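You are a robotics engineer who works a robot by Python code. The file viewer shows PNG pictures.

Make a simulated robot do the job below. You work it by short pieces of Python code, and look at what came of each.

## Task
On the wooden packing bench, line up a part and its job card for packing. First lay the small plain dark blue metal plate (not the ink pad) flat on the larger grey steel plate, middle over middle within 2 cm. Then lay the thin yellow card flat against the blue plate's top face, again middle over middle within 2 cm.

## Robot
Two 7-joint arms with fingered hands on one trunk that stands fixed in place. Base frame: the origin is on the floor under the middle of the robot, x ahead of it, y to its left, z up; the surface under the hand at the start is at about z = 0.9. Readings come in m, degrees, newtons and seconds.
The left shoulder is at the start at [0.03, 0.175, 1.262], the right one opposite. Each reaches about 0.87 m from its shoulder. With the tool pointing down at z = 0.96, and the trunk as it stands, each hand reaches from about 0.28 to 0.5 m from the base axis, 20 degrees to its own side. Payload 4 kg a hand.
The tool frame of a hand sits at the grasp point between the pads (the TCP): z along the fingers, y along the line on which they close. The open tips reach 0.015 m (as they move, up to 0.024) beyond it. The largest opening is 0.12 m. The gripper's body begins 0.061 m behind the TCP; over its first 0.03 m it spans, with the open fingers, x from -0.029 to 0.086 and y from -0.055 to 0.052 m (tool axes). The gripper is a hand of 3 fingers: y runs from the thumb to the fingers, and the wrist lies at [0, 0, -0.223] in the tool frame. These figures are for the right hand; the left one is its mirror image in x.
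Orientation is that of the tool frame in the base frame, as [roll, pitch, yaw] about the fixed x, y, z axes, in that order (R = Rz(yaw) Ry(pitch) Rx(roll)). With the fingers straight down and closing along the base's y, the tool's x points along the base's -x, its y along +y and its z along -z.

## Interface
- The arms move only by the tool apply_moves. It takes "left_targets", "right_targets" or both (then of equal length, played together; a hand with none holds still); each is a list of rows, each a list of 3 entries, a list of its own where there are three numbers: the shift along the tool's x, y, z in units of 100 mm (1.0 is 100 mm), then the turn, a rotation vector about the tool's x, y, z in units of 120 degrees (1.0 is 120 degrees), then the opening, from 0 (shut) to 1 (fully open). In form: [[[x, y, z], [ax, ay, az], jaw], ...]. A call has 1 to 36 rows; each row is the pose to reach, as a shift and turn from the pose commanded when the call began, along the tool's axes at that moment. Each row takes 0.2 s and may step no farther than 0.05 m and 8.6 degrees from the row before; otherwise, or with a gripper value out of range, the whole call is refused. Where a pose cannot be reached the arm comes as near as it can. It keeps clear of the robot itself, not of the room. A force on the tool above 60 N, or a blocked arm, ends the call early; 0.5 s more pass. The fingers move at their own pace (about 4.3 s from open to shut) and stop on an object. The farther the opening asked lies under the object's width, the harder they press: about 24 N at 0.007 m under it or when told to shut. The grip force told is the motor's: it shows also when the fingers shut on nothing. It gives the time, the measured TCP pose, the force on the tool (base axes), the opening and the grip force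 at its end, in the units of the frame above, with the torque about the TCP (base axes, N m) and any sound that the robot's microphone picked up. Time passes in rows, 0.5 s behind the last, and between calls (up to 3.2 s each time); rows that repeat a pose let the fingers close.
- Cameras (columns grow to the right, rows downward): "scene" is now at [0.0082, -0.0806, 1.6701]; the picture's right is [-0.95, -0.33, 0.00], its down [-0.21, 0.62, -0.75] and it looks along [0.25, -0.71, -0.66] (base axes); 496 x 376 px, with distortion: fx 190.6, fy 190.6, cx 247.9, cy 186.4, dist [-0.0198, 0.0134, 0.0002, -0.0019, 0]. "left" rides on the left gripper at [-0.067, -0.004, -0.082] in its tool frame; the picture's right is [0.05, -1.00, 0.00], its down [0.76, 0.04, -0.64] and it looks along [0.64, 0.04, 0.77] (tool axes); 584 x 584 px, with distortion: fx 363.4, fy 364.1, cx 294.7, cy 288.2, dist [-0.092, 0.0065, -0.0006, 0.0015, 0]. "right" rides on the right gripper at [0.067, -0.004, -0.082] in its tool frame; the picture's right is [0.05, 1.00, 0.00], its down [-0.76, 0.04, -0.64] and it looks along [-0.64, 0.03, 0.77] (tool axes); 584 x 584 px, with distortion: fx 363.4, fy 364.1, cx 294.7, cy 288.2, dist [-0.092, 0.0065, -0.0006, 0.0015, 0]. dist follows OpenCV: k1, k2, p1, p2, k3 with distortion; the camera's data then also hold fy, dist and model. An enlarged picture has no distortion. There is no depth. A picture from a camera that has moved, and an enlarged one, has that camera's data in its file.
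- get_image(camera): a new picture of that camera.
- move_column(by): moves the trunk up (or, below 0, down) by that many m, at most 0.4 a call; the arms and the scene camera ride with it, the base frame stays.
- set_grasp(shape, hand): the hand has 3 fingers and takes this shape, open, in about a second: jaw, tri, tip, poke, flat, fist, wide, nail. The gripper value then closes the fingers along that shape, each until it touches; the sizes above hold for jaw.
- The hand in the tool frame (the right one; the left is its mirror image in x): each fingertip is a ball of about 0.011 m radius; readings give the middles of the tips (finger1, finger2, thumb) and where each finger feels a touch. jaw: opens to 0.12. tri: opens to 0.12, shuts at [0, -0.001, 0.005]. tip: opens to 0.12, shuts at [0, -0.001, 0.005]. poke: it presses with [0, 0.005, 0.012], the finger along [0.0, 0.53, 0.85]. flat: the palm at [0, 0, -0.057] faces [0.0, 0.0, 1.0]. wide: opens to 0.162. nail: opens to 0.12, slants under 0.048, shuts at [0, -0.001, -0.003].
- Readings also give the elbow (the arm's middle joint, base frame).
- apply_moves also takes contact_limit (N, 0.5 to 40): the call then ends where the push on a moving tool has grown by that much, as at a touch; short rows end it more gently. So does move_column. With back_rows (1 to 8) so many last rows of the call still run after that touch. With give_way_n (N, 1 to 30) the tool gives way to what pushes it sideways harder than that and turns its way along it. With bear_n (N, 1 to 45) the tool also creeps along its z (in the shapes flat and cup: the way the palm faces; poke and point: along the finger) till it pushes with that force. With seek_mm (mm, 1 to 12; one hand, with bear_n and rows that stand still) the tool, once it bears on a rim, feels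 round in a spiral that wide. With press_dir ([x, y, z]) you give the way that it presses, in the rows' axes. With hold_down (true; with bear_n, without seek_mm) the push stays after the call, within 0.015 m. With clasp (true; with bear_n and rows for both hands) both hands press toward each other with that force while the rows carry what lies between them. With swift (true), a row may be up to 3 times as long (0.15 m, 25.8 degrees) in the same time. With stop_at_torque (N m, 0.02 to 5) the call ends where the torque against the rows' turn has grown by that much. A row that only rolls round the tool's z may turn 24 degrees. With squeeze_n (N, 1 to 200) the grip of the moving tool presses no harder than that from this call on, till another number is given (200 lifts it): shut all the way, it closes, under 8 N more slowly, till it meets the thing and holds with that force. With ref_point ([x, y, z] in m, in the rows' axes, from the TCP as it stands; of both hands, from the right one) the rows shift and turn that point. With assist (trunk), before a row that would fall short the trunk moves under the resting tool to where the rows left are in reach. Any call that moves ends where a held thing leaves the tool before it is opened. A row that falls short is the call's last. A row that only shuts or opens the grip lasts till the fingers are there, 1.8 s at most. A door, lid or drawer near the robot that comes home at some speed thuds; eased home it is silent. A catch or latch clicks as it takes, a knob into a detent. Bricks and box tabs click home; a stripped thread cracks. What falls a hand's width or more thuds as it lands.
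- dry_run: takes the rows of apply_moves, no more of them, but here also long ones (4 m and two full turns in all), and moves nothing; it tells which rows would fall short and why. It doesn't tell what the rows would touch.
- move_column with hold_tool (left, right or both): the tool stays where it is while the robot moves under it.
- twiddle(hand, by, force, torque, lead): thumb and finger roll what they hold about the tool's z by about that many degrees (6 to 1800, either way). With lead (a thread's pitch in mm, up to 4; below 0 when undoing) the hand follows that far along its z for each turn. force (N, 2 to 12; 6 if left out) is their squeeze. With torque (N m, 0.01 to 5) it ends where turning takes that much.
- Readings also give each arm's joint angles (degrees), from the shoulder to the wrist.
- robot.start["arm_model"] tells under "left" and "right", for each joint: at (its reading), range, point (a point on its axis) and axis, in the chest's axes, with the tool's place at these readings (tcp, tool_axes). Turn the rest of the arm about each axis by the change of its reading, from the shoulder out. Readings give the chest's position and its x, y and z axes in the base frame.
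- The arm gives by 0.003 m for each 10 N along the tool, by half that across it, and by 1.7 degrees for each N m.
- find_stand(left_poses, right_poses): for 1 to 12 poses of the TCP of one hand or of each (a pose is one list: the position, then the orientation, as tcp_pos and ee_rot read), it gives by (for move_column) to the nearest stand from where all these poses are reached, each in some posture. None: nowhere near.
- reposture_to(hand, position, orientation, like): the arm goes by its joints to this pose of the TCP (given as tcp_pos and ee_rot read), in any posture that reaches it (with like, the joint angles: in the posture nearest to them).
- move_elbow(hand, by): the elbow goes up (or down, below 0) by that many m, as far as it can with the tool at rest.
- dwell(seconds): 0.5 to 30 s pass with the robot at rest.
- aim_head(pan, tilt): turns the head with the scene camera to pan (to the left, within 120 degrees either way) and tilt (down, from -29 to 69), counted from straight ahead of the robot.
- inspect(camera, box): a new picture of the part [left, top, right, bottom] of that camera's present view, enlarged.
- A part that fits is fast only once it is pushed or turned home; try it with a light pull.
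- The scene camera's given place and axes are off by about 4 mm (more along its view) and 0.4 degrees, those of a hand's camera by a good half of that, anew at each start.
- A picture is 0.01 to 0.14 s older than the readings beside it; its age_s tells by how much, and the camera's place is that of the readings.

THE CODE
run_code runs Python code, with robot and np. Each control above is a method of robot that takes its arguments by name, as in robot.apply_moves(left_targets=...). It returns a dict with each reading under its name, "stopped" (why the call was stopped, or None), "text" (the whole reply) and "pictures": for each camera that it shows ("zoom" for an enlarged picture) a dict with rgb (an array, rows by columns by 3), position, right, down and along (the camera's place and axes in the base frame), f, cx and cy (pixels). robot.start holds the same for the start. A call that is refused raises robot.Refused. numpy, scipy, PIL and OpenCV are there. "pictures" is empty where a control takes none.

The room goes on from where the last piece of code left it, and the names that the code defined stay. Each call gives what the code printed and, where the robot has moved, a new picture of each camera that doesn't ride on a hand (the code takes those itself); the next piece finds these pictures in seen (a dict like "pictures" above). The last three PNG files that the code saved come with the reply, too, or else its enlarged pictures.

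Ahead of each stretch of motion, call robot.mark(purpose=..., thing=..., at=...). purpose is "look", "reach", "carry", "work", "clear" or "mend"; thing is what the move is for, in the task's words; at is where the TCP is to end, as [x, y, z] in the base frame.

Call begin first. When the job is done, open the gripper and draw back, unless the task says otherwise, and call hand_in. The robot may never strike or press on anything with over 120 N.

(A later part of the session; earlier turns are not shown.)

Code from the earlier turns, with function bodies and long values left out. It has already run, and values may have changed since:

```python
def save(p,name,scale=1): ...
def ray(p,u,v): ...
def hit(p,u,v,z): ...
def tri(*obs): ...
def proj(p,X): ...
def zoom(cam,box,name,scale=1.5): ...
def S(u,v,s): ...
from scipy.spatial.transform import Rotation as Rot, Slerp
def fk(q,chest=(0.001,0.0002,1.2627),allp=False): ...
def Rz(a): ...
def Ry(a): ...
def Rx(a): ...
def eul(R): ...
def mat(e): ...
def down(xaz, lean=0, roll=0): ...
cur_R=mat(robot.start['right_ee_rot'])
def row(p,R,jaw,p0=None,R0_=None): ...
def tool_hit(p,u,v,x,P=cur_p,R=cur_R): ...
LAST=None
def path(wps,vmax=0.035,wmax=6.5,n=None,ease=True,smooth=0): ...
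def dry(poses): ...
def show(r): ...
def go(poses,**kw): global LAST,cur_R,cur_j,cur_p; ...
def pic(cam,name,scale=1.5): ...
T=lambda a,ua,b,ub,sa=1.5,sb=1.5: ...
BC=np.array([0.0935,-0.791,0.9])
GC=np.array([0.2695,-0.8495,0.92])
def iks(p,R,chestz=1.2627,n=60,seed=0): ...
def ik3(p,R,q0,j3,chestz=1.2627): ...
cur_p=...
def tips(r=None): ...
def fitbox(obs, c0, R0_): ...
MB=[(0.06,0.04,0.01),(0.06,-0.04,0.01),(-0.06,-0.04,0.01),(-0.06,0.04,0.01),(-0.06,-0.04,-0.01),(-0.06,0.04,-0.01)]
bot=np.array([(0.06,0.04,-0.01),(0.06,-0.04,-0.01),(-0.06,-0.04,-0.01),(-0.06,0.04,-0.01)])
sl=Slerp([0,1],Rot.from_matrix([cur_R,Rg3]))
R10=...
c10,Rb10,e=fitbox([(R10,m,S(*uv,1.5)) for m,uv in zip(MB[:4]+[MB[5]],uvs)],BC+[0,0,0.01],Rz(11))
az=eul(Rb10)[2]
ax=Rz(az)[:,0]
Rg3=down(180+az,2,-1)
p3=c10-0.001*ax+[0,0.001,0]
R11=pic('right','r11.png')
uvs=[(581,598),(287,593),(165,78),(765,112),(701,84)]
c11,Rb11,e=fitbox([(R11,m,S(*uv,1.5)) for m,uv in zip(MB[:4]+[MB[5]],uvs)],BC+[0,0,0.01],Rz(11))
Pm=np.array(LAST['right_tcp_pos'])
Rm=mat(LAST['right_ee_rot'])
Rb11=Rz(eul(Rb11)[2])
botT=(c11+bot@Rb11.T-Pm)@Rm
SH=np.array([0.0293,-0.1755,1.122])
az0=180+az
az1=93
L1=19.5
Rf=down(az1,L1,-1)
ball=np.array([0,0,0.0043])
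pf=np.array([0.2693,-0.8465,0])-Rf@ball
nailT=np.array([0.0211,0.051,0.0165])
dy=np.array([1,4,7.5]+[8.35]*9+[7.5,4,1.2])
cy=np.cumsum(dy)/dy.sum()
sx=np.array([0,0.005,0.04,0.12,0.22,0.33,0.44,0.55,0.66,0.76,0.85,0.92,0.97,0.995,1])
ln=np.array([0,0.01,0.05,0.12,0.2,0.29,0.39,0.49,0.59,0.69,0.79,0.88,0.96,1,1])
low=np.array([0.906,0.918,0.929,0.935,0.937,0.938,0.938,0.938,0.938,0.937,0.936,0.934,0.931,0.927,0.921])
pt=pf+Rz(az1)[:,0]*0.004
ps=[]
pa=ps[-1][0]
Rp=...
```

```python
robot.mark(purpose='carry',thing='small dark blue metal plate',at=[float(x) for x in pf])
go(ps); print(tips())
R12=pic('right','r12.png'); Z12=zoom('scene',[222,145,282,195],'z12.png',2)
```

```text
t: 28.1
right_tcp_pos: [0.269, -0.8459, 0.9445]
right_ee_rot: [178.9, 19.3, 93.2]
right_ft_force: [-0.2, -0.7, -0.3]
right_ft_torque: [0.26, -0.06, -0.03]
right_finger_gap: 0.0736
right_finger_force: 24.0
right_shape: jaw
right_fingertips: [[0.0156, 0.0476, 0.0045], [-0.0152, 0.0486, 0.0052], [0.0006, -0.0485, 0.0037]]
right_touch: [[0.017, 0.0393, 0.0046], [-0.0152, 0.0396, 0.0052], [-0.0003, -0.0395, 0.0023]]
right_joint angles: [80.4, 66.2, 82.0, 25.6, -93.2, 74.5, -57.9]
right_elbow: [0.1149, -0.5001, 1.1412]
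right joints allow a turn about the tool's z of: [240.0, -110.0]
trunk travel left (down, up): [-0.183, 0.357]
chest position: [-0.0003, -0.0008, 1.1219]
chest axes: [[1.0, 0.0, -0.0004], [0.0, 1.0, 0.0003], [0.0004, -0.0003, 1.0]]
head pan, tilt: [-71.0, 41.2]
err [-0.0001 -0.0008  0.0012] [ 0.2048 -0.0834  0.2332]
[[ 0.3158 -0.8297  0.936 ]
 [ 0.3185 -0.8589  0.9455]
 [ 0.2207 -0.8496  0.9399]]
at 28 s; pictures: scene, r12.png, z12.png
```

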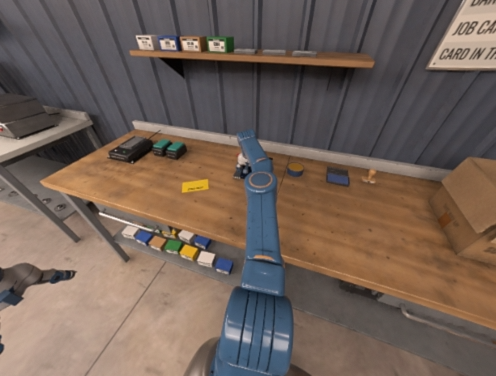

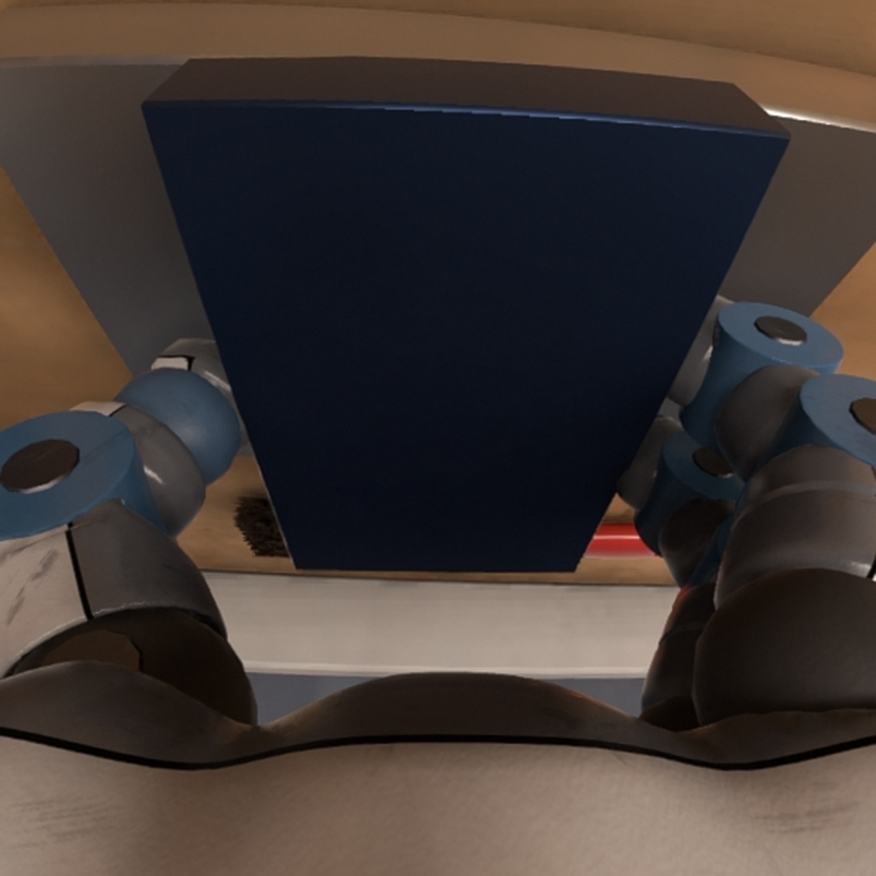

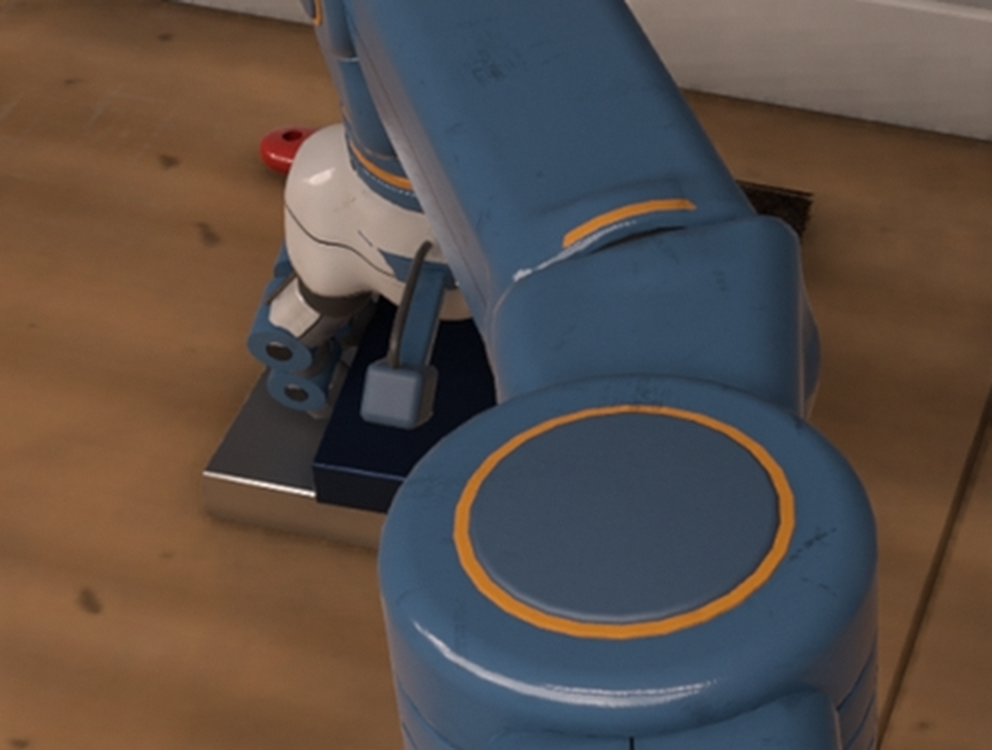

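```python
uvs=[(576,572),(296,569),(141,103),(790,136),(190,60),(733,84)]
c12,Rb12,e=fitbox([(R12,m,S(*uv,1.5)) for m,uv in zip(MB,uvs)],GC+[0,0,0.015],Rz(-87)); print(c12,eul(Rb12),e); print(c12+bot@Rb12.T)
print([hit(R12,*S(*uv,1.5),0.92) for uv in [(10,63),(180,63),(780,114),(870,127),(0,168),(130,372),(875,245),(815,312)]])
```

```text
[ 0.2696 -0.8495  0.9377] [ -0.101   -9.7066 -86.1212] 1.5745748424891468
[[ 0.3136 -0.9075  0.9379]
 [ 0.2338 -0.9129  0.938 ]
 [ 0.2258 -0.7949  0.9178]
 [ 0.3056 -0.7895  0.9176]]
[array([ 0.1989, -0.7951,  0.92  ]), array([ 0.2247, -0.7946,  0.92  ]), array([ 0.3143, -0.7915,  0.92  ]), array([ 0.3304, -0.7905,  0.92  ]), array([ 0.1881, -0.8132,  0.92  ]), array([ 0.1906, -0.8717,  0.92  ]), array([ 0.3495, -0.8119,  0.92  ]), array([ 0.3501, -0.8313,  0.92  ])]
at 28 s; pictures: none, as the robot has not moved
```

```python
pf2=pf+[0,0.0,-0.0065]
robot.mark(purpose='carry',thing='small dark blue metal plate',at=[float(x) for x in pf2])
ps=path([(pf2,Rf,0.5)],n=4,ease=False)
if 'every row' in dry(ps):
    go(ps,contact_limit=6); print(tips())
    R13=pic('right','r13.png')
```

```text
every row is in reach
right fingertips at the last pose, as now bent (base frame): [[0.316, -0.83, 0.928], [0.317, -0.86, 0.939], [0.221, -0.85, 0.934]]
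t: 29.4
right_tcp_pos: [0.2686, -0.8454, 0.9424]
right_ee_rot: [178.7, 19.5, 93.0]
right_ft_force: [-0.2, -0.1, -2.2]
right_ft_torque: [0.21, -0.13, 0.01]
right_finger_gap: 0.0735
right_finger_force: 23.8
right_shape: jaw
right_fingertips: [[0.0169, 0.0477, 0.0037], [-0.0152, 0.0486, 0.0052], [0.0006, -0.0485, 0.0037]]
right_touch: [[0.0151, 0.0406, 0.0038], [-0.0152, 0.0396, 0.0058], [0.0, -0.0402, 0.0025]]
right_joint angles: [81.1, 66.1, 81.7, 27.0, -92.9, 74.2, -57.0]
right_elbow: [0.1095, -0.5004, 1.1452]
right joints allow a turn about the tool's z of: [240.0, -110.0]
trunk travel left (down, up): [-0.183, 0.357]
chest position: [-0.0003, -0.0006, 1.1218]
chest axes: [[1.0, 0.0, -0.0003], [0.0, 1.0, 0.0001], [0.0003, -0.0001, 1.0]]
head pan, tilt: [-71.0, 41.2]
stopped in row 4 (right hand): the force on the tool changed by as much as was asked; the commanded pose now lies on the row's line, as far along as the tool got
[[ 0.3155 -0.8279  0.9343]
 [ 0.3181 -0.8585  0.9436]
 [ 0.2203 -0.849   0.9377]]
at 29 s; pictures: scene, r13.png
```

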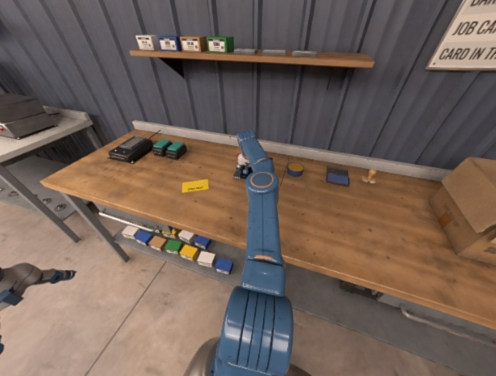

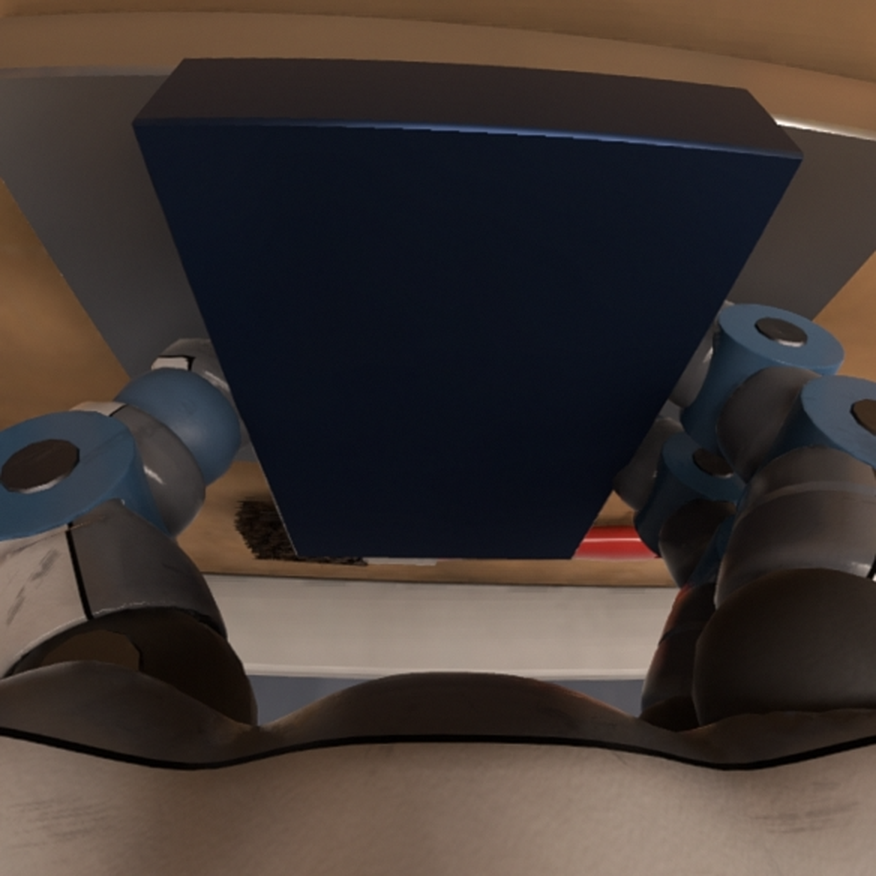

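```python
robot.mark(purpose='clear',thing='small dark blue metal plate',at=[float(x) for x in cur_p])
r=robot.set_grasp(shape='wide',hand='right'); LAST=r; show(r); cur_j=1.0
cur_p=np.array(r['right_tcp_pos']); cur_R=mat(r['right_ee_rot']); print(tips())
R14=pic('right','r14.png')
def side(az,t):  # fingers point toward azimuth az, t degrees down, thumb on top
    z=Rz(az)@np.array([np.cos(np.radians(t)),0,-np.sin(np.radians(t))]); x=Rz(az-90)[:,0]
    return np.c_[x,np.cross(z,x),z]
CC=np.array([0.5046,-0.678,0.901])
ft=np.mean(r['right_fingertips'][:2],axis=0)
Ra=down(40,0,5); Rb=down(99,0,5)
pa=CC+[0,0,0.0102]-Ra@ft; pb=np.array([0.45,-0.470,0.9112])-Rb@ft
seq=[(cur_p+[0,0.02,0.04],cur_R,1),(pa+[0,0,0.04],Ra,1),(pa,Ra,1),(pb,Rb,1),(pb+[0,0,0.05],Rb,1),(np.array([0.45,-0.36,0.95]),side(-90,20),0.2),(np.array([0.45,-0.41,0.902]),side(-90,15),0.2),(np.array([0.45,-0.41,0.98]),side(-90,20),0),(np.array([0.265,-0.77,0.99]),side(-87,25),0),(np.array([0.265,-0.77,0.942]),side(-87,25),0)]
dry(seq)
```

```text
t: 30.3
right_tcp_pos: [0.2698, -0.8452, 0.9425]
right_ee_rot: [178.7, 19.5, 93.1]
right_ft_force: [0.6, 0.5, -0.6]
right_ft_torque: [0.0, 0.01, 0.03]
right_finger_gap: 0.1551
right_finger_force: 0.0
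right_shape: wide
right_fingertips: [[0.0146, 0.0884, -0.0066], [-0.0164, 0.0858, -0.006], [0.0001, -0.0889, -0.0093]]
right_joint angles: [80.0, 66.4, 81.6, 24.9, -92.9, 74.1, -58.2]
right_elbow: [0.1206, -0.4962, 1.1402]
trunk travel left (down, up): [-0.183, 0.357]
chest position: [-0.0003, -0.0005, 1.1219]
chest axes: [[1.0, 0.0, -0.0004], [0.0, 1.0, 0.0], [0.0004, 0.0, 1.0]]
head pan, tilt: [-71.0, 41.2]
[[ 0.357  -0.8238  0.9457]
 [ 0.356  -0.8534  0.9555]
 [ 0.1807 -0.8475  0.9493]]
every row is in reach
right fingertips at the last pose, as now bent (base frame): [[0.247, -0.727, 0.863], [0.278, -0.726, 0.864], [0.266, -0.799, 1.028]]
at 30 s; pictures: scene, r14.png
```

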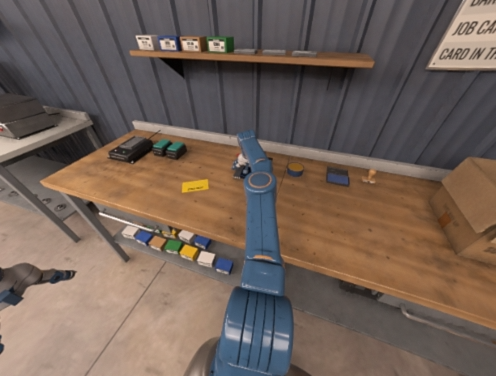

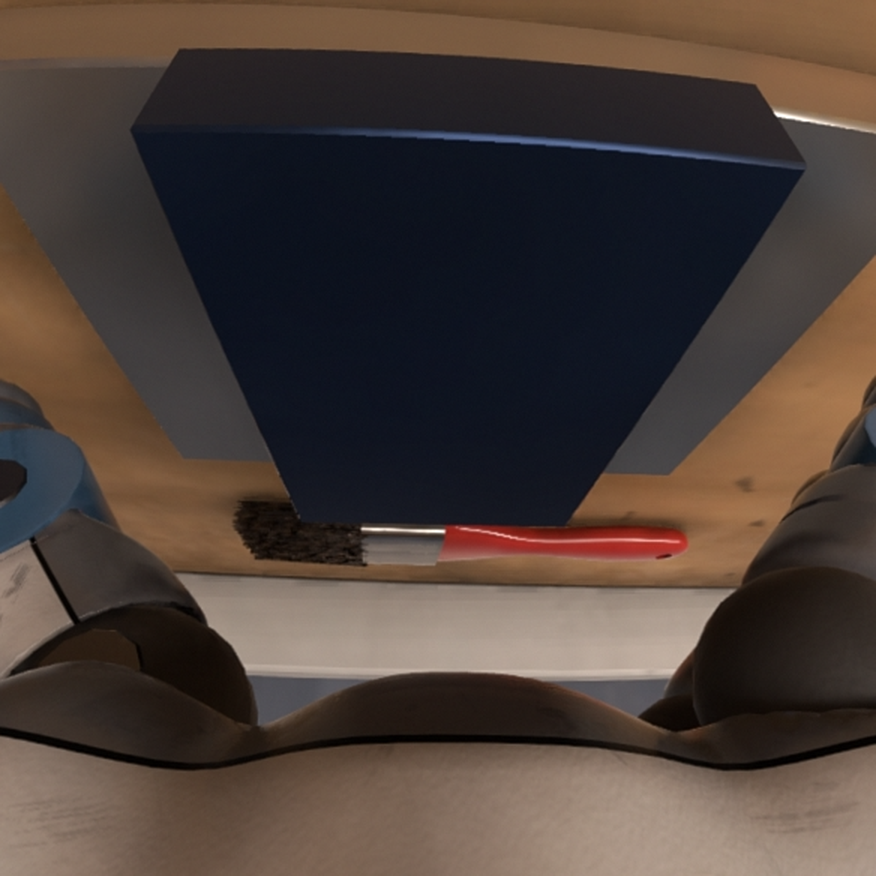

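```python
uvs=[(566,526),(302,521),(131,128),(806,166),(181,49),(755,85)]
c14,Rb14,e=fitbox([(R14,m,S(*uv,1.5)) for m,uv in zip(MB,uvs)],GC+[0,0,0.01],Rz(-87)); print(c14,eul(Rb14),e)
print([hit(R14,*S(*uv,1.5),0.92) for uv in [(184,458),(670,474)]])
ft=np.array([0,0.091,-0.010])
pa=CC+[0,0,0.0102]-Ra@ft
ps=path([(cur_p+[0.012,0.03,0.035],down(88,17,0),1),(pa+[-0.02,-0.03,0.07],down(46,2,4),1),(pa+[0,0,0.014],Ra,1)],vmax=0.032,smooth=1.2)
for p,R,j in ps: print(p,(p+R@np.array([0,-0.092,-0.011])),round(np.linalg.norm(p-R[:,2]*0.2226-SH),4))
if 'every row' in dry(ps):
    robot.mark(purpose='reach',thing='thin yellow card',at=[float(x) for x in pa])
    go(ps); print(tips())
    R15=pic('right','r15.png'); Z15=zoom('scene',[165,150,285,240],'z15.png',2)
```

```text
[ 0.2693 -0.85    0.9302] [  0.4755  -0.1549 -86.7151] 0.575891007950565
[array([ 0.1925, -0.9149,  0.92  ]), array([ 0.3523, -0.9097,  0.92  ])]
[ 0.2728 -0.8376  0.9513] [ 0.1806 -0.8375  0.9602] 0.6375
[ 0.2808 -0.8217  0.9652] [ 0.1888 -0.8168  0.9749] 0.6337
[ 0.2948 -0.8003  0.9751] [ 0.2035 -0.7883  0.9854] 0.6301
[ 0.3124 -0.7775  0.9779] [ 0.2226 -0.7574  0.9884] 0.6276
[ 0.3313 -0.7542  0.9781] [ 0.2438 -0.7258  0.989 ] 0.6262
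[ 0.3503 -0.7308  0.9783] [ 0.2659 -0.6945  0.99  ] 0.6258
[ 0.3692 -0.7075  0.9785] [ 0.2887 -0.6636  0.9912] 0.626
[ 0.3882 -0.6842  0.9787] [ 0.3122 -0.6331  0.9927] 0.6267
[ 0.4068 -0.6612  0.9781] [ 0.3359 -0.6035  0.9937] 0.6275
[ 0.4225 -0.6411  0.9699] [ 0.3564 -0.5784  0.9868] 0.6267
[ 0.4347 -0.6243  0.953 ] [ 0.3726 -0.558   0.971 ] 0.6241
[ 0.4422 -0.6133  0.9333] [ 0.3826 -0.5448  0.9519] 0.6213
[ 0.4458 -0.6079  0.9232] [ 0.3875 -0.5384  0.9421] 0.6201
every row is in reach
right fingertips at the last pose, as now bent (base frame): [[0.515, -0.671, 0.922], [0.491, -0.69, 0.922], [0.389, -0.542, 0.94]]
t: 33.5
right_tcp_pos: [0.4467, -0.6117, 0.9214]
right_ee_rot: [-175.0, 0.3, 39.9]
right_ft_force: [-0.3, -0.2, -0.1]
right_ft_torque: [-0.04, 0.0, 0.02]
right_finger_gap: 0.1614
right_finger_force: 0.0
right_shape: wide
right_fingertips: [[0.0151, 0.0905, -0.0091], [-0.0144, 0.0914, -0.0106], [-0.0006, -0.0911, -0.0114]]
right_joint angles: [65.4, 69.2, 81.0, 43.1, -85.9, 95.8, 26.2]
right_elbow: [0.1904, -0.4686, 1.1359]
right joints allow a turn about the tool's z of: [140.0, -190.0]
trunk travel left (down, up): [-0.183, 0.357]
chest position: [0.001, -0.0001, 1.123]
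chest axes: [[1.0, 0.0, -0.0004], [0.0, 1.0, 0.0001], [0.0004, -0.0001, 1.0]]
head pan, tilt: [-71.0, 41.2]
err [ 0.0009 -0.0038 -0.0018] [-0.1926  0.23   -0.1   ]
[[ 0.5166 -0.6718  0.9225]
 [ 0.4947 -0.6915  0.9241]
 [ 0.3887 -0.5432  0.9407]]
at 33 s; pictures: scene, r15.png, z15.png
```

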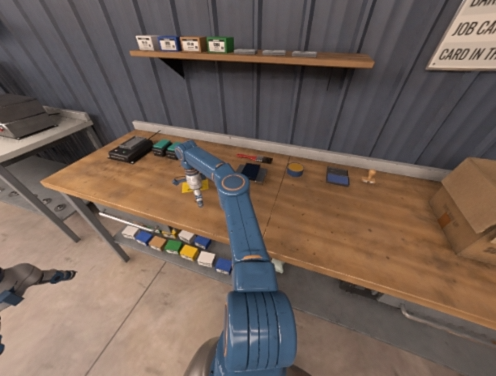

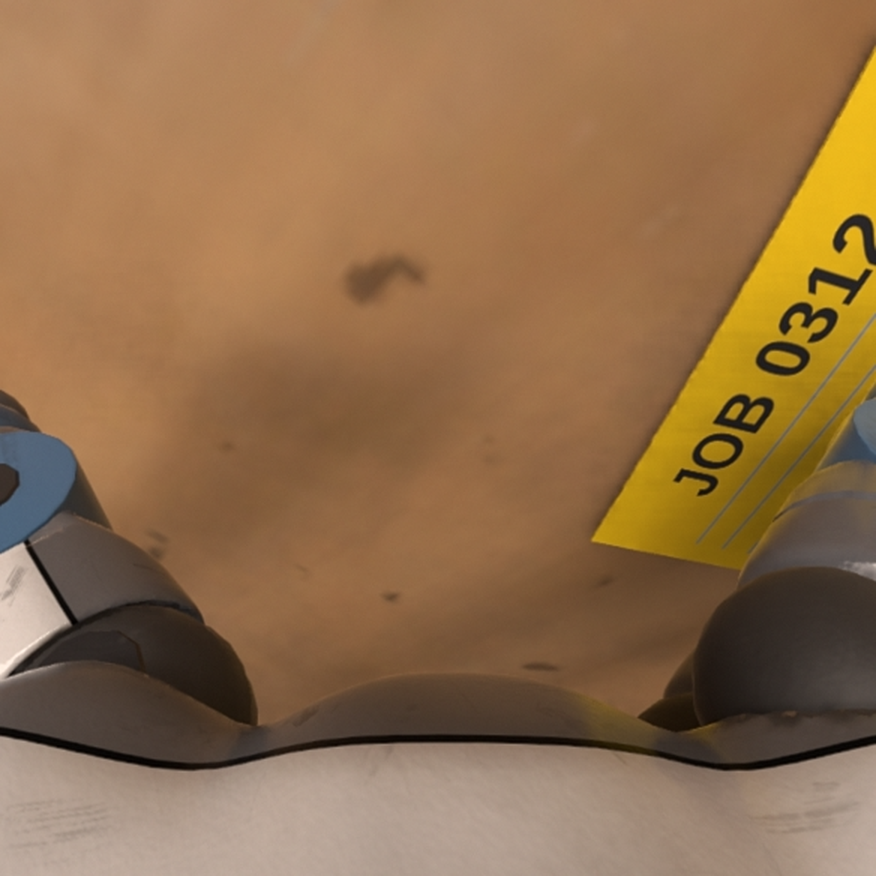

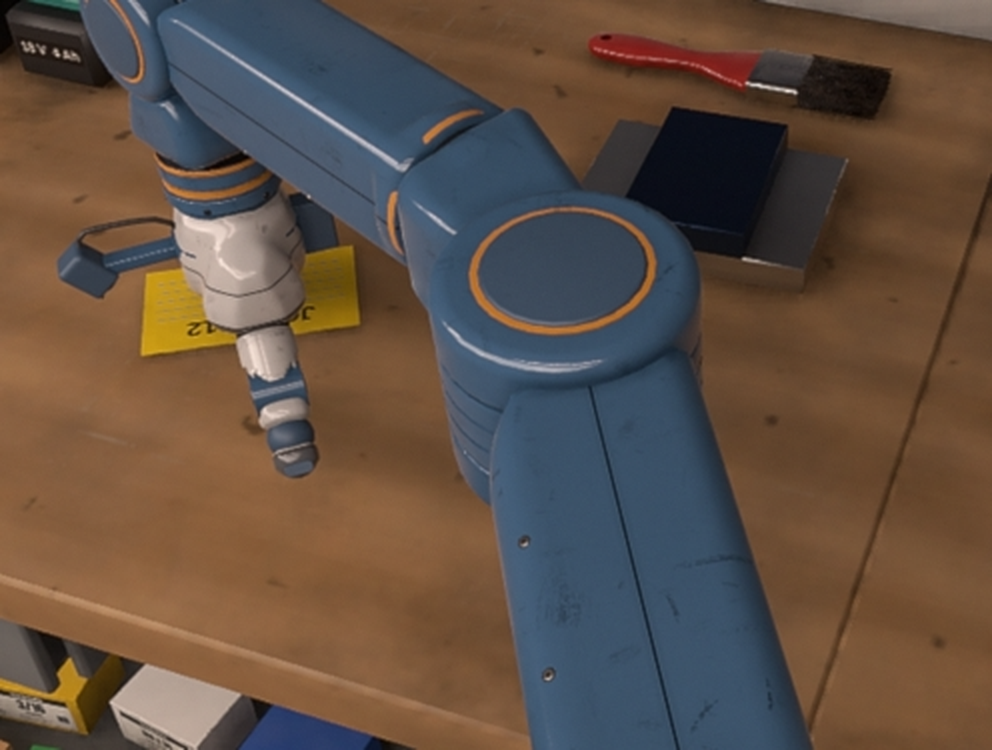

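```python
print(hit(R15,*S(591,541,1.5),0.901))
robot.mark(purpose='reach',thing='thin yellow card',at=[float(x) for x in pa])
go(path([(pa+[0,0,-0.002],Ra,1)],n=5),contact_limit=3); print(tips())
R16=pic('right','r16.png')
CE=np.array([0.45,-0.470,0.901])
def slide(s0,s1,n):
    f0=cur_p+cur_R@ft; out=[]
    w=np.ones(n); w[0]=w[-1]=0.5
    for s in s0+(s1-s0)*np.cumsum(w)/w.sum():
        R=down(40+59*s,0,5); f=CC+(CE-CC)*s; f[2]=f0[2]
        out.append((f-R@ft,R,1))
    return out
if 'right_touch' in LAST:
    ps=slide(0,0.5,9)
    robot.mark(purpose='work',thing='thin yellow card',at=[float(x) for x in slide(0,1,4)[-1][0]])
    go(ps,bear_n=4); print(tips())
    R17=pic('right','r17.png'); Z17=zoom('scene',[150,160,250,235],'z17.png',2)
```

```text
[ 0.4301 -0.683   0.901 ]
t: 35.1
right_tcp_pos: [0.446, -0.6107, 0.9095]
right_ee_rot: [-175.3, 0.4, 40.0]
right_ft_force: [-0.1, -0.4, 0.4]
right_ft_torque: [-0.07, -0.13, 0.02]
right_finger_gap: 0.1613
right_finger_force: 0.1
right_shape: wide
right_fingertips: [[0.0152, 0.0915, -0.0108], [-0.0155, 0.0918, -0.0099], [-0.0006, -0.0911, -0.0114]]
right_touch: [[0.0153, 0.0921, -0.0009], -, -]
right_joint angles: [65.8, 70.0, 80.1, 43.6, -85.8, 94.3, 26.4]
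right_elbow: [0.1931, -0.4719, 1.1327]
right joints allow a turn about the tool's z of: [140.0, -190.0]
trunk travel left (down, up): [-0.184, 0.356]
chest position: [0.0009, 0.0001, 1.123]
chest axes: [[1.0, 0.0, -0.0003], [0.0, 1.0, -0.0001], [0.0003, 0.0001, 1.0]]
head pan, tilt: [-71.0, 41.2]
stopped in row 5 (right hand): the force on the tool changed by as much as was asked; the commanded pose now lies on the row's line, as far along as the tool got
[[ 0.5168 -0.6715  0.9127]
 [ 0.4935 -0.6914  0.912 ]
 [ 0.3879 -0.5422  0.9283]]
t: 37.4
right_tcp_pos: [0.3921, -0.5432, 0.9093]
right_ee_rot: [-175.2, -0.1, 69.2]
right_ft_force: [0.4, -0.8, 3.5]
right_ft_torque: [-0.11, -0.26, -0.05]
right_finger_gap: 0.1616
right_finger_force: 0.1
right_shape: wide
right_fingertips: [[0.0152, 0.0915, -0.0108], [-0.0147, 0.0909, -0.01], [-0.0006, -0.0911, -0.0114]]
right_touch: [[0.0151, 0.0917, -0.0006], [-0.0148, 0.0921, -0.0012], -]
right_joint angles: [82.7, 64.9, 82.5, 81.3, -82.5, 90.4, 18.3]
right_elbow: [0.1033, -0.4997, 1.1491]
right joints allow a turn about the tool's z of: [150.0, -190.0]
trunk travel left (down, up): [-0.184, 0.356]
chest position: [0.0009, 0.0, 1.123]
chest axes: [[1.0, 0.0, -0.0002], [0.0, 1.0, 0.0], [0.0002, 0.0, 1.0]]
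head pan, tilt: [-71.0, 41.2]
[[ 0.4836 -0.5617  0.9124]
 [ 0.4723 -0.5894  0.9116]
 [ 0.3079 -0.5119  0.9283]]
at 37 s; pictures: scene, r16.png, r17.png, z17.png
```

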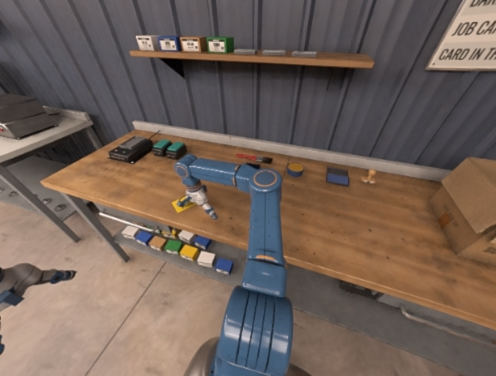

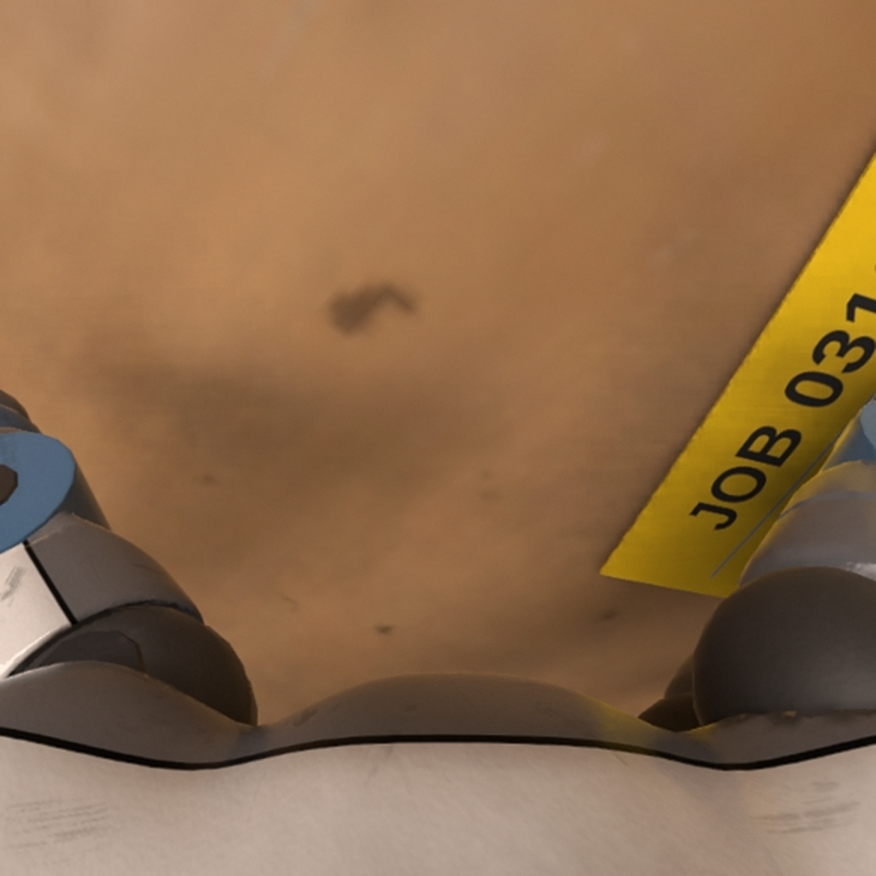

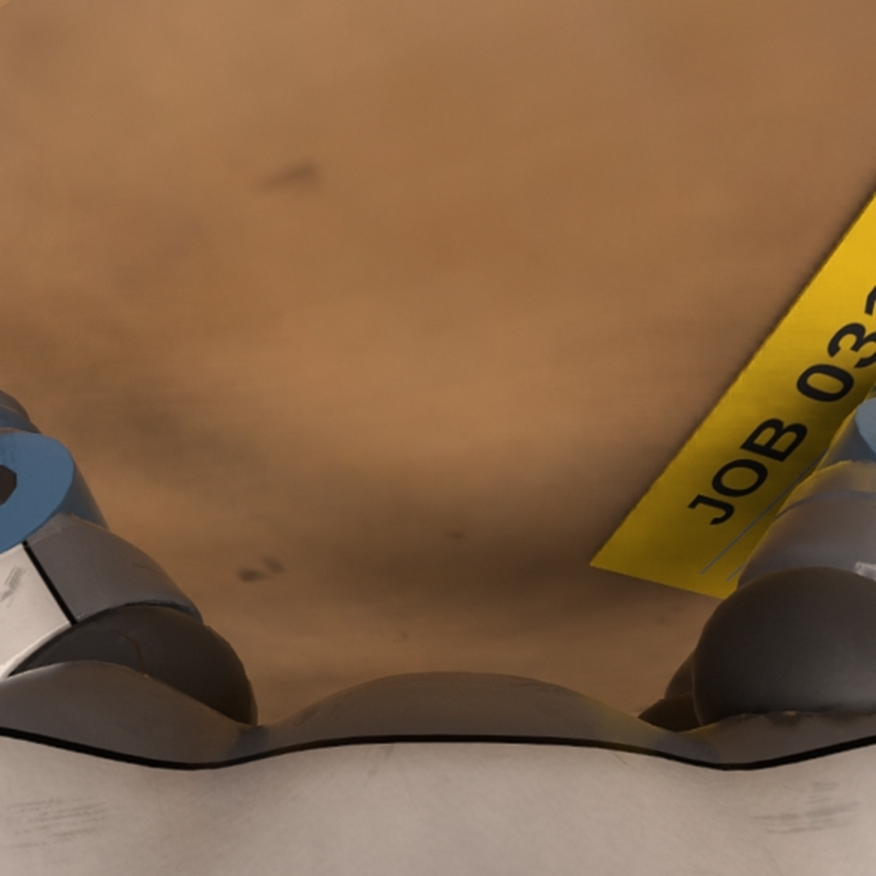

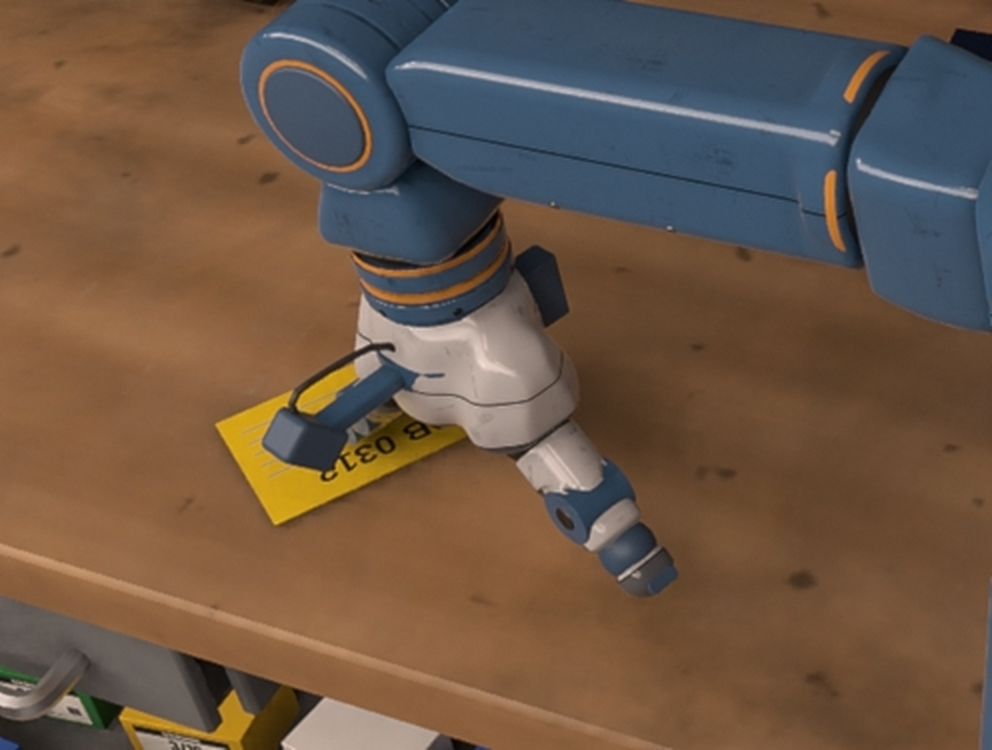

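```python
a=hit(R17,*S(589,564,1.5),0.901); b=hit(R17,*S(875,193,1.5),0.901); u=(b-a)/np.linalg.norm(b-a); caz=np.degrees(np.arctan2(u[1],u[0]))
cc=a+u*0.0635+Rz(-90)@u*0.038; print(a,caz,cc)
print('scene corners',hit(Z17,*S(275,524,2),0.901),hit(Z17,*S(215,425,2),0.901),'pred',a+u*0.127,a+u*0.127+Rz(-90)@u*0.076)
print('edge',[hit(Z17,*S(*uv,2),0.90) for uv in [(10,551),(280,637),(560,727)]])
f0=cur_p+cur_R@ft; turn=90-caz+2
off=Rz(turn)@(cc-f0); f1=np.array([0.45,-0.475,0])-off; f1[2]=f0[2]; print(f0,f1,turn)
w=np.ones(9); w[0]=w[-1]=0.5; ps=[]
for s in np.cumsum(w)/w.sum():
    R=down(69.4+turn*s,0,5); ps.append((f0+(f1-f0)*s-R@ft,R,1))
if f1[1]<-0.471 and 'every row' in dry(ps):
    robot.mark(purpose='work',thing='thin yellow card',at=[float(x) for x in ps[-1][0]])
    go(ps,bear_n=4); print(tips())
    R18=pic('right','r18.png'); Z18=zoom('scene',[140,175,230,243],'z18.png',2)
```

```text
[ 0.4112 -0.6072  0.901 ] 55.2652164481489 [ 0.4786 -0.5766  0.901 ]
scene corners [ 0.4755 -0.4992  0.901 ] [ 0.5372 -0.5416  0.901 ] pred [ 0.4836 -0.5028  0.901 ] [ 0.546  -0.5461  0.901 ]
edge [array([ 0.5757, -0.4493,  0.9   ]), array([ 0.4381, -0.448 ,  0.9   ]), array([ 0.307 , -0.4463,  0.9   ])]
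[ 0.4777 -0.5757  0.9117] [ 0.4487 -0.4748  0.9117] 36.7347835518511
every row is in reach
right fingertips at the last pose, as now bent (base frame): [[0.444, -0.459, 0.911], [0.452, -0.488, 0.911], [0.274, -0.524, 0.929]]
t: 39.6
right_tcp_pos: [0.3608, -0.4999, 0.91]
right_ee_rot: [-174.8, -0.1, 106.0]
right_ft_force: [-1.0, -1.2, 3.1]
right_ft_torque: [0.04, -0.26, -0.01]
right_finger_gap: 0.1616
right_finger_force: 0.1
right_shape: wide
right_fingertips: [[0.0147, 0.0917, -0.0103], [-0.0151, 0.0923, -0.0114], [-0.0006, -0.0911, -0.0114]]
right_touch: [[0.0152, 0.093, -0.002], [-0.0148, 0.0923, -0.0022], -]
right_joint angles: [88.7, 61.5, 82.9, 98.4, -83.1, 87.4, -7.5]
right_elbow: [0.0726, -0.5049, 1.1674]
right joints allow a turn about the tool's z of: [180.0, -160.0]
trunk travel left (down, up): [-0.184, 0.356]
chest position: [0.001, 0.0001, 1.123]
chest axes: [[1.0, 0.0, -0.0003], [0.0, 1.0, -0.0001], [0.0003, 0.0001, 1.0]]
head pan, tilt: [-71.0, 41.2]
[[ 0.4454 -0.4603  0.912 ]
 [ 0.4543 -0.4888  0.913 ]
 [ 0.2748 -0.5252  0.9296]]
at 40 s; pictures: scene, r18.png, z18.png
```

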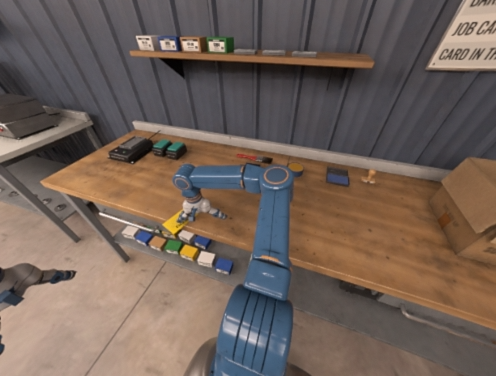

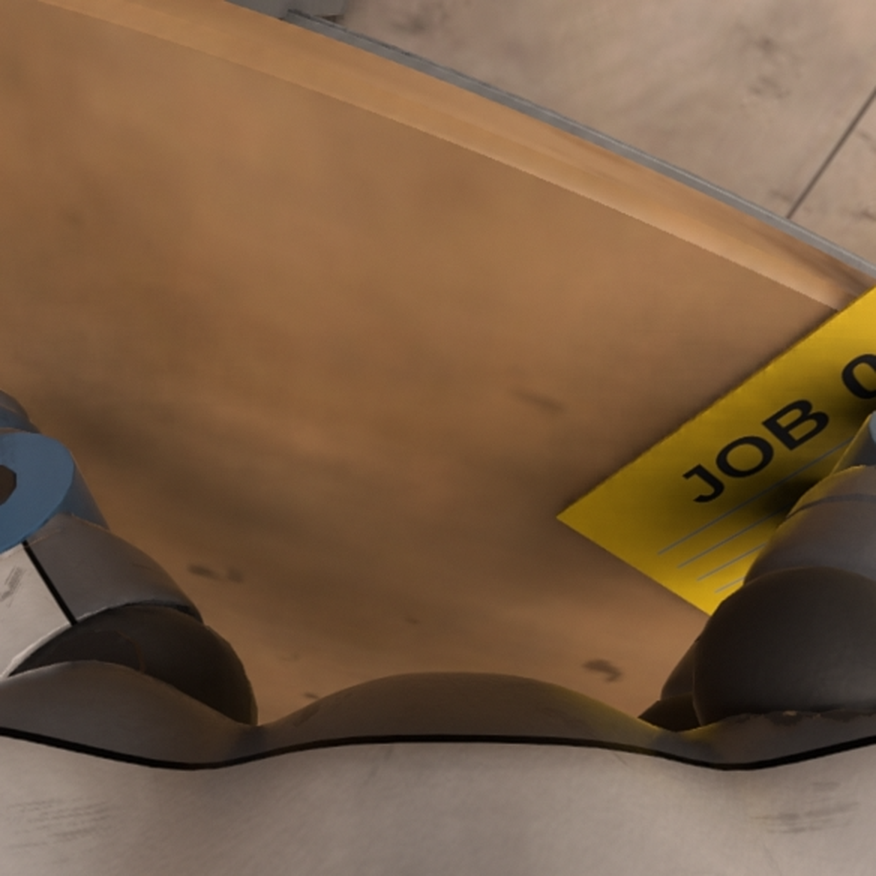

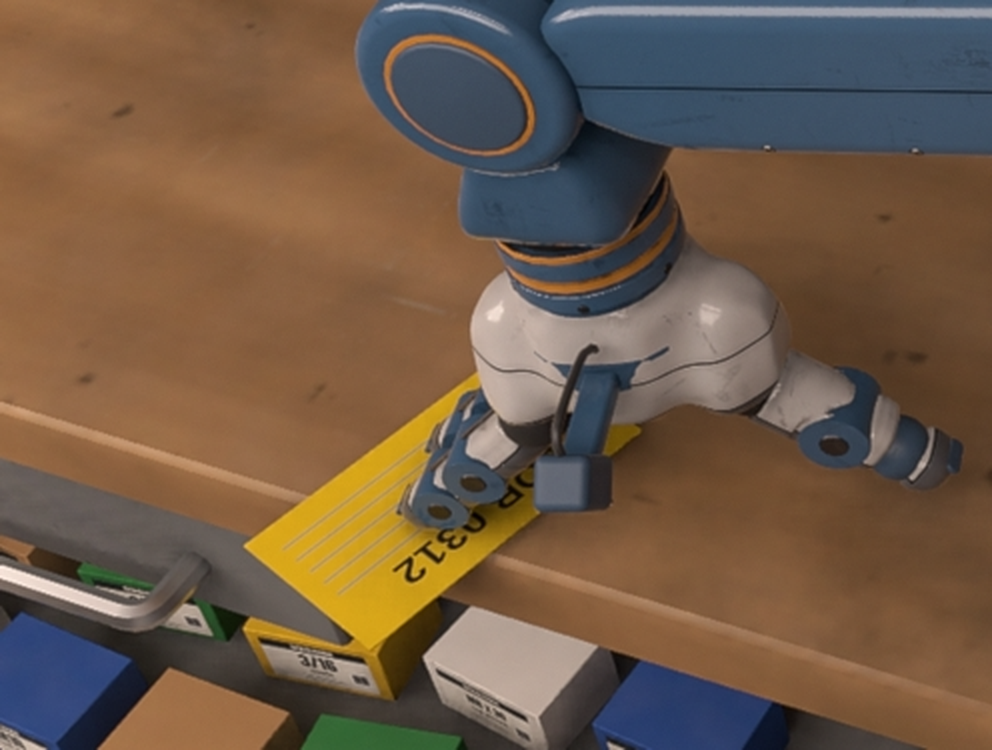

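```python
a=hit(R18,*S(556,517,1.5),0.901); b=hit(R18,*S(875,289,1.5),0.901); u=(b-a)/np.linalg.norm(b-a); caz=np.degrees(np.arctan2(u[1],u[0]))
cc=a+u*0.0635+Rz(-90)@u*0.038; print(a,caz,cc)
sc=np.array([hit(Z18,*S(*uv,2),0.901) for uv in [(367,652),(244,545),(641,432)]])
print('scene corners',sc,'pred',a+u*0.127,a+u*0.127+Rz(-90)@u*0.076,a); d=sc[0]-sc[2]; print(np.degrees(np.arctan2(d[1],d[0])),np.linalg.norm(d),(sc[1]+sc[2])/2)
print('edge scene',[hit(Z18,*S(*uv,2),0.90) for uv in [(10,411),(290,496),(510,563),(900,679)]])
print('edge hand',[hit(R18,*S(*uv,1.5),0.90) for uv in [(836,309),(600,203),(400,124)]])
for az_ in (-90,-100,-110):
    for t in (15,25):
        Rs=side(az_,t); e_=cc+u*0.05
        print(az_,t); dry([(cur_p+[0,0,0.04],cur_R,1),(e_+u*0.07+[0,0,0.04],Rs,0.2),(e_,Rs,0.2),(e_+[0,0,0.07],Rs,0),(np.array([0.265,-0.77,0.99]),side(-87,25),0),(np.array([0.265,-0.77,0.942]),side(-87,25),0)])
```

```text
[ 0.3976 -0.5247  0.901 ] 71.91220488964463 [ 0.4535 -0.4761  0.901 ]
scene corners [[ 0.4264 -0.3985  0.901 ]
 [ 0.4981 -0.4235  0.901 ]
 [ 0.3865 -0.52    0.901 ]] pred [ 0.437 -0.404  0.901] [ 0.5093 -0.4276  0.901 ] [ 0.3976 -0.5247  0.901 ]
71.80674796808108 0.1278092763808424 [ 0.4423 -0.4718  0.901 ]
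edge scene [array([ 0.6291, -0.4486,  0.9   ]), array([ 0.4973, -0.4491,  0.9   ]), array([ 0.4006, -0.4493,  0.9   ]), array([ 0.243 , -0.4507,  0.9   ])]
edge hand [array([ 0.4199, -0.4536,  0.9   ]), array([ 0.3701, -0.4537,  0.9   ]), array([ 0.3351, -0.454 ,  0.9   ])]
-90 15
right hand would fall short: row 2, 3 (row 2: the arm would meet the other arm; short by 0.036 m and 18.0 degrees; another posture of the arm reaches the last pose; with assist the robot looks for a place from which the rows are in reach)
right fingertips at the last pose, as now bent (base frame): [[0.247, -0.721, 0.86], [0.277, -0.719, 0.861], [0.266, -0.797, 1.027]]
-90 25
right hand would fall short: row 2 (row 2: the arm would meet the other arm; short by 0.022 m and 10.0 degrees; another posture of the arm reaches the last pose; with assist the robot looks for a place from which the rows are in reach)
right fingertips at the last pose, as now bent (base frame): [[0.247, -0.721, 0.86], [0.277, -0.719, 0.861], [0.266, -0.797, 1.027]]
-100 15
right hand would fall short: row 2 (row 2: the arm would meet the other arm; short by 0.03 m and 14.0 degrees; another posture of the arm reaches the last pose; with assist the robot looks for a place from which the rows are in reach)
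right fingertips at the last pose, as now bent (base frame): [[0.247, -0.721, 0.86], [0.277, -0.719, 0.861], [0.266, -0.797, 1.027]]
-100 25
right hand would fall short: row 2, 3 (row 2: the arm would meet the other arm; short by 0.02 m and 9.0 degrees; another posture of the arm reaches the last pose; with assist the robot looks for a place from which the rows are in reach)
right fingertips at the last pose, as now bent (base frame): [[0.247, -0.721, 0.86], [0.277, -0.719, 0.861], [0.266, -0.797, 1.027]]
-110 15
right hand would fall short: row 2 (row 2: the arm would meet the other arm; short by 0.009 m and 4.0 degrees; another posture of the arm reaches the last pose; with assist the robot looks for a place from which the rows are in reach)
right fingertips at the last pose, as now bent (base frame): [[0.247, -0.721, 0.86], [0.277, -0.719, 0.861], [0.266, -0.797, 1.027]]
-110 25
every row is in reach
right fingertips at the last pose, as now bent (base frame): [[0.247, -0.721, 0.86], [0.277, -0.719, 0.861], [0.266, -0.797, 1.027]]
at 40 s; pictures: scene
```

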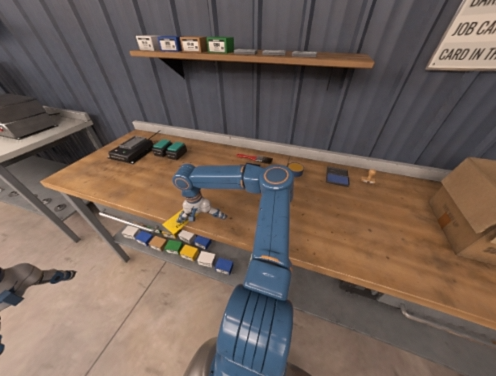

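```python
print(LAST['left_tcp_pos'],LAST['left_ee_rot'],LAST['left_elbow'])
Lp=np.array(LAST['left_tcp_pos']); Lth=Lp+[0,-0.072,-0.003]
for az_,t in ((-108,20),(-108,25),(-100,20)):
    Rs=side(az_,t); p=cc+u*(0.0635+0.025)+[0,0,0.005]
    print(az_,t,'wrist',p-Rs[:,2]*0.223,'left thumb',Lth)
    Q=iks(p,Rs,chestz=1.123,n=40)
    for q in sorted([q for q in Q if q[1]>0 or True],key=lambda q:q[2])[:40:2]: print('  ',q.round(0),fk(q,(0.001,0,1.123),allp=True)[2][3])
```

```text
[0.5118, -0.0654, 1.0526] [-180.0, 0.0, -180.0] [0.2502, 0.0779, 1.3569]
-108 20 wrist [ 0.5457 -0.1927  0.9823] left thumb [ 0.5118 -0.1374  1.0496]
   [-33. 104. -85.  81.   9.  57. -76.] [ 0.3221 -0.0124  1.0961]
   [-25.  82. -56.  81. -32.  62. -49.] [ 0.3444 -0.0767  1.1861]
   [-21.  77. -47.  81. -43.  67. -42.] [ 0.3482 -0.1053  1.2033]
   [-13.  71. -33.  81. 123. -75. 145.] [ 0.3507 -0.1521  1.2187]
   [ -8.  68. -24.  81. -64.  80. -32.] [ 0.3506 -0.178   1.2217]
   [ -0.  66. -12.  81. 107. -87. 151.] [ 0.3486 -0.2161  1.2195]
   [ 16.  66.  14.  81. -91. 104. -27.] [ 0.3388 -0.2861  1.1925]
   [  21.   68.   22.   81.   83. -109.  153.] [ 0.3342 -0.3051  1.1782]
-108 25 wrist [ 0.5434 -0.1998  1.0002] left thumb [ 0.5118 -0.1374  1.0496]
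   [-33.  97. -81.  83.   6.  54. -75.] [ 0.3273 -0.0198  1.1282]
   [-24.  77. -52.  83. -35.  61. -48.] [ 0.3435 -0.094   1.2108]
   [-10.  66. -27.  83. -60.  74. -34.] [ 0.3456 -0.1756  1.2366]
   [ -5.  64. -18.  83. -67.  79. -32.] [ 0.3444 -0.202   1.2369]
   [  9.  62.   3.  83.  99. -92. 152.] [ 0.338  -0.2623  1.223 ]
   [ 14.  63.  10.  83. -86.  96. -28.] [ 0.3351 -0.2804  1.2142]
   [  18.   64.   17.   83.   90. -101.  153.] [ 0.3315 -0.298   1.2033]
-100 20 wrist [ 0.5173 -0.1856  0.9823] left thumb [ 0.5118 -0.1374  1.0496]
   [-37. 118. -99.  89.  34.  51. -96.] [0.2899 0.017  1.0335]
   [-29.  81. -57.  89. -39.  53. -44.] [ 0.336  -0.0605  1.1989]
   [-16.  69. -34.  89. -64.  68. -31.] [ 0.3446 -0.1432  1.2351]
   [-11.  66. -26.  89. -70.  74. -29.] [ 0.3449 -0.1702  1.2384]
   [ 14.  63.  10.  89. -94.  98. -25.] [ 0.3352 -0.2808  1.2135]
   [  18.   64.   16.   89.   82. -102.  154.] [ 0.3316 -0.2982  1.2027]
   [  25.   66.   27.   89. -106.  109.  -27.] [ 0.3246 -0.3247  1.1804]
at 40 s; pictures: none, as the robot has not moved
```

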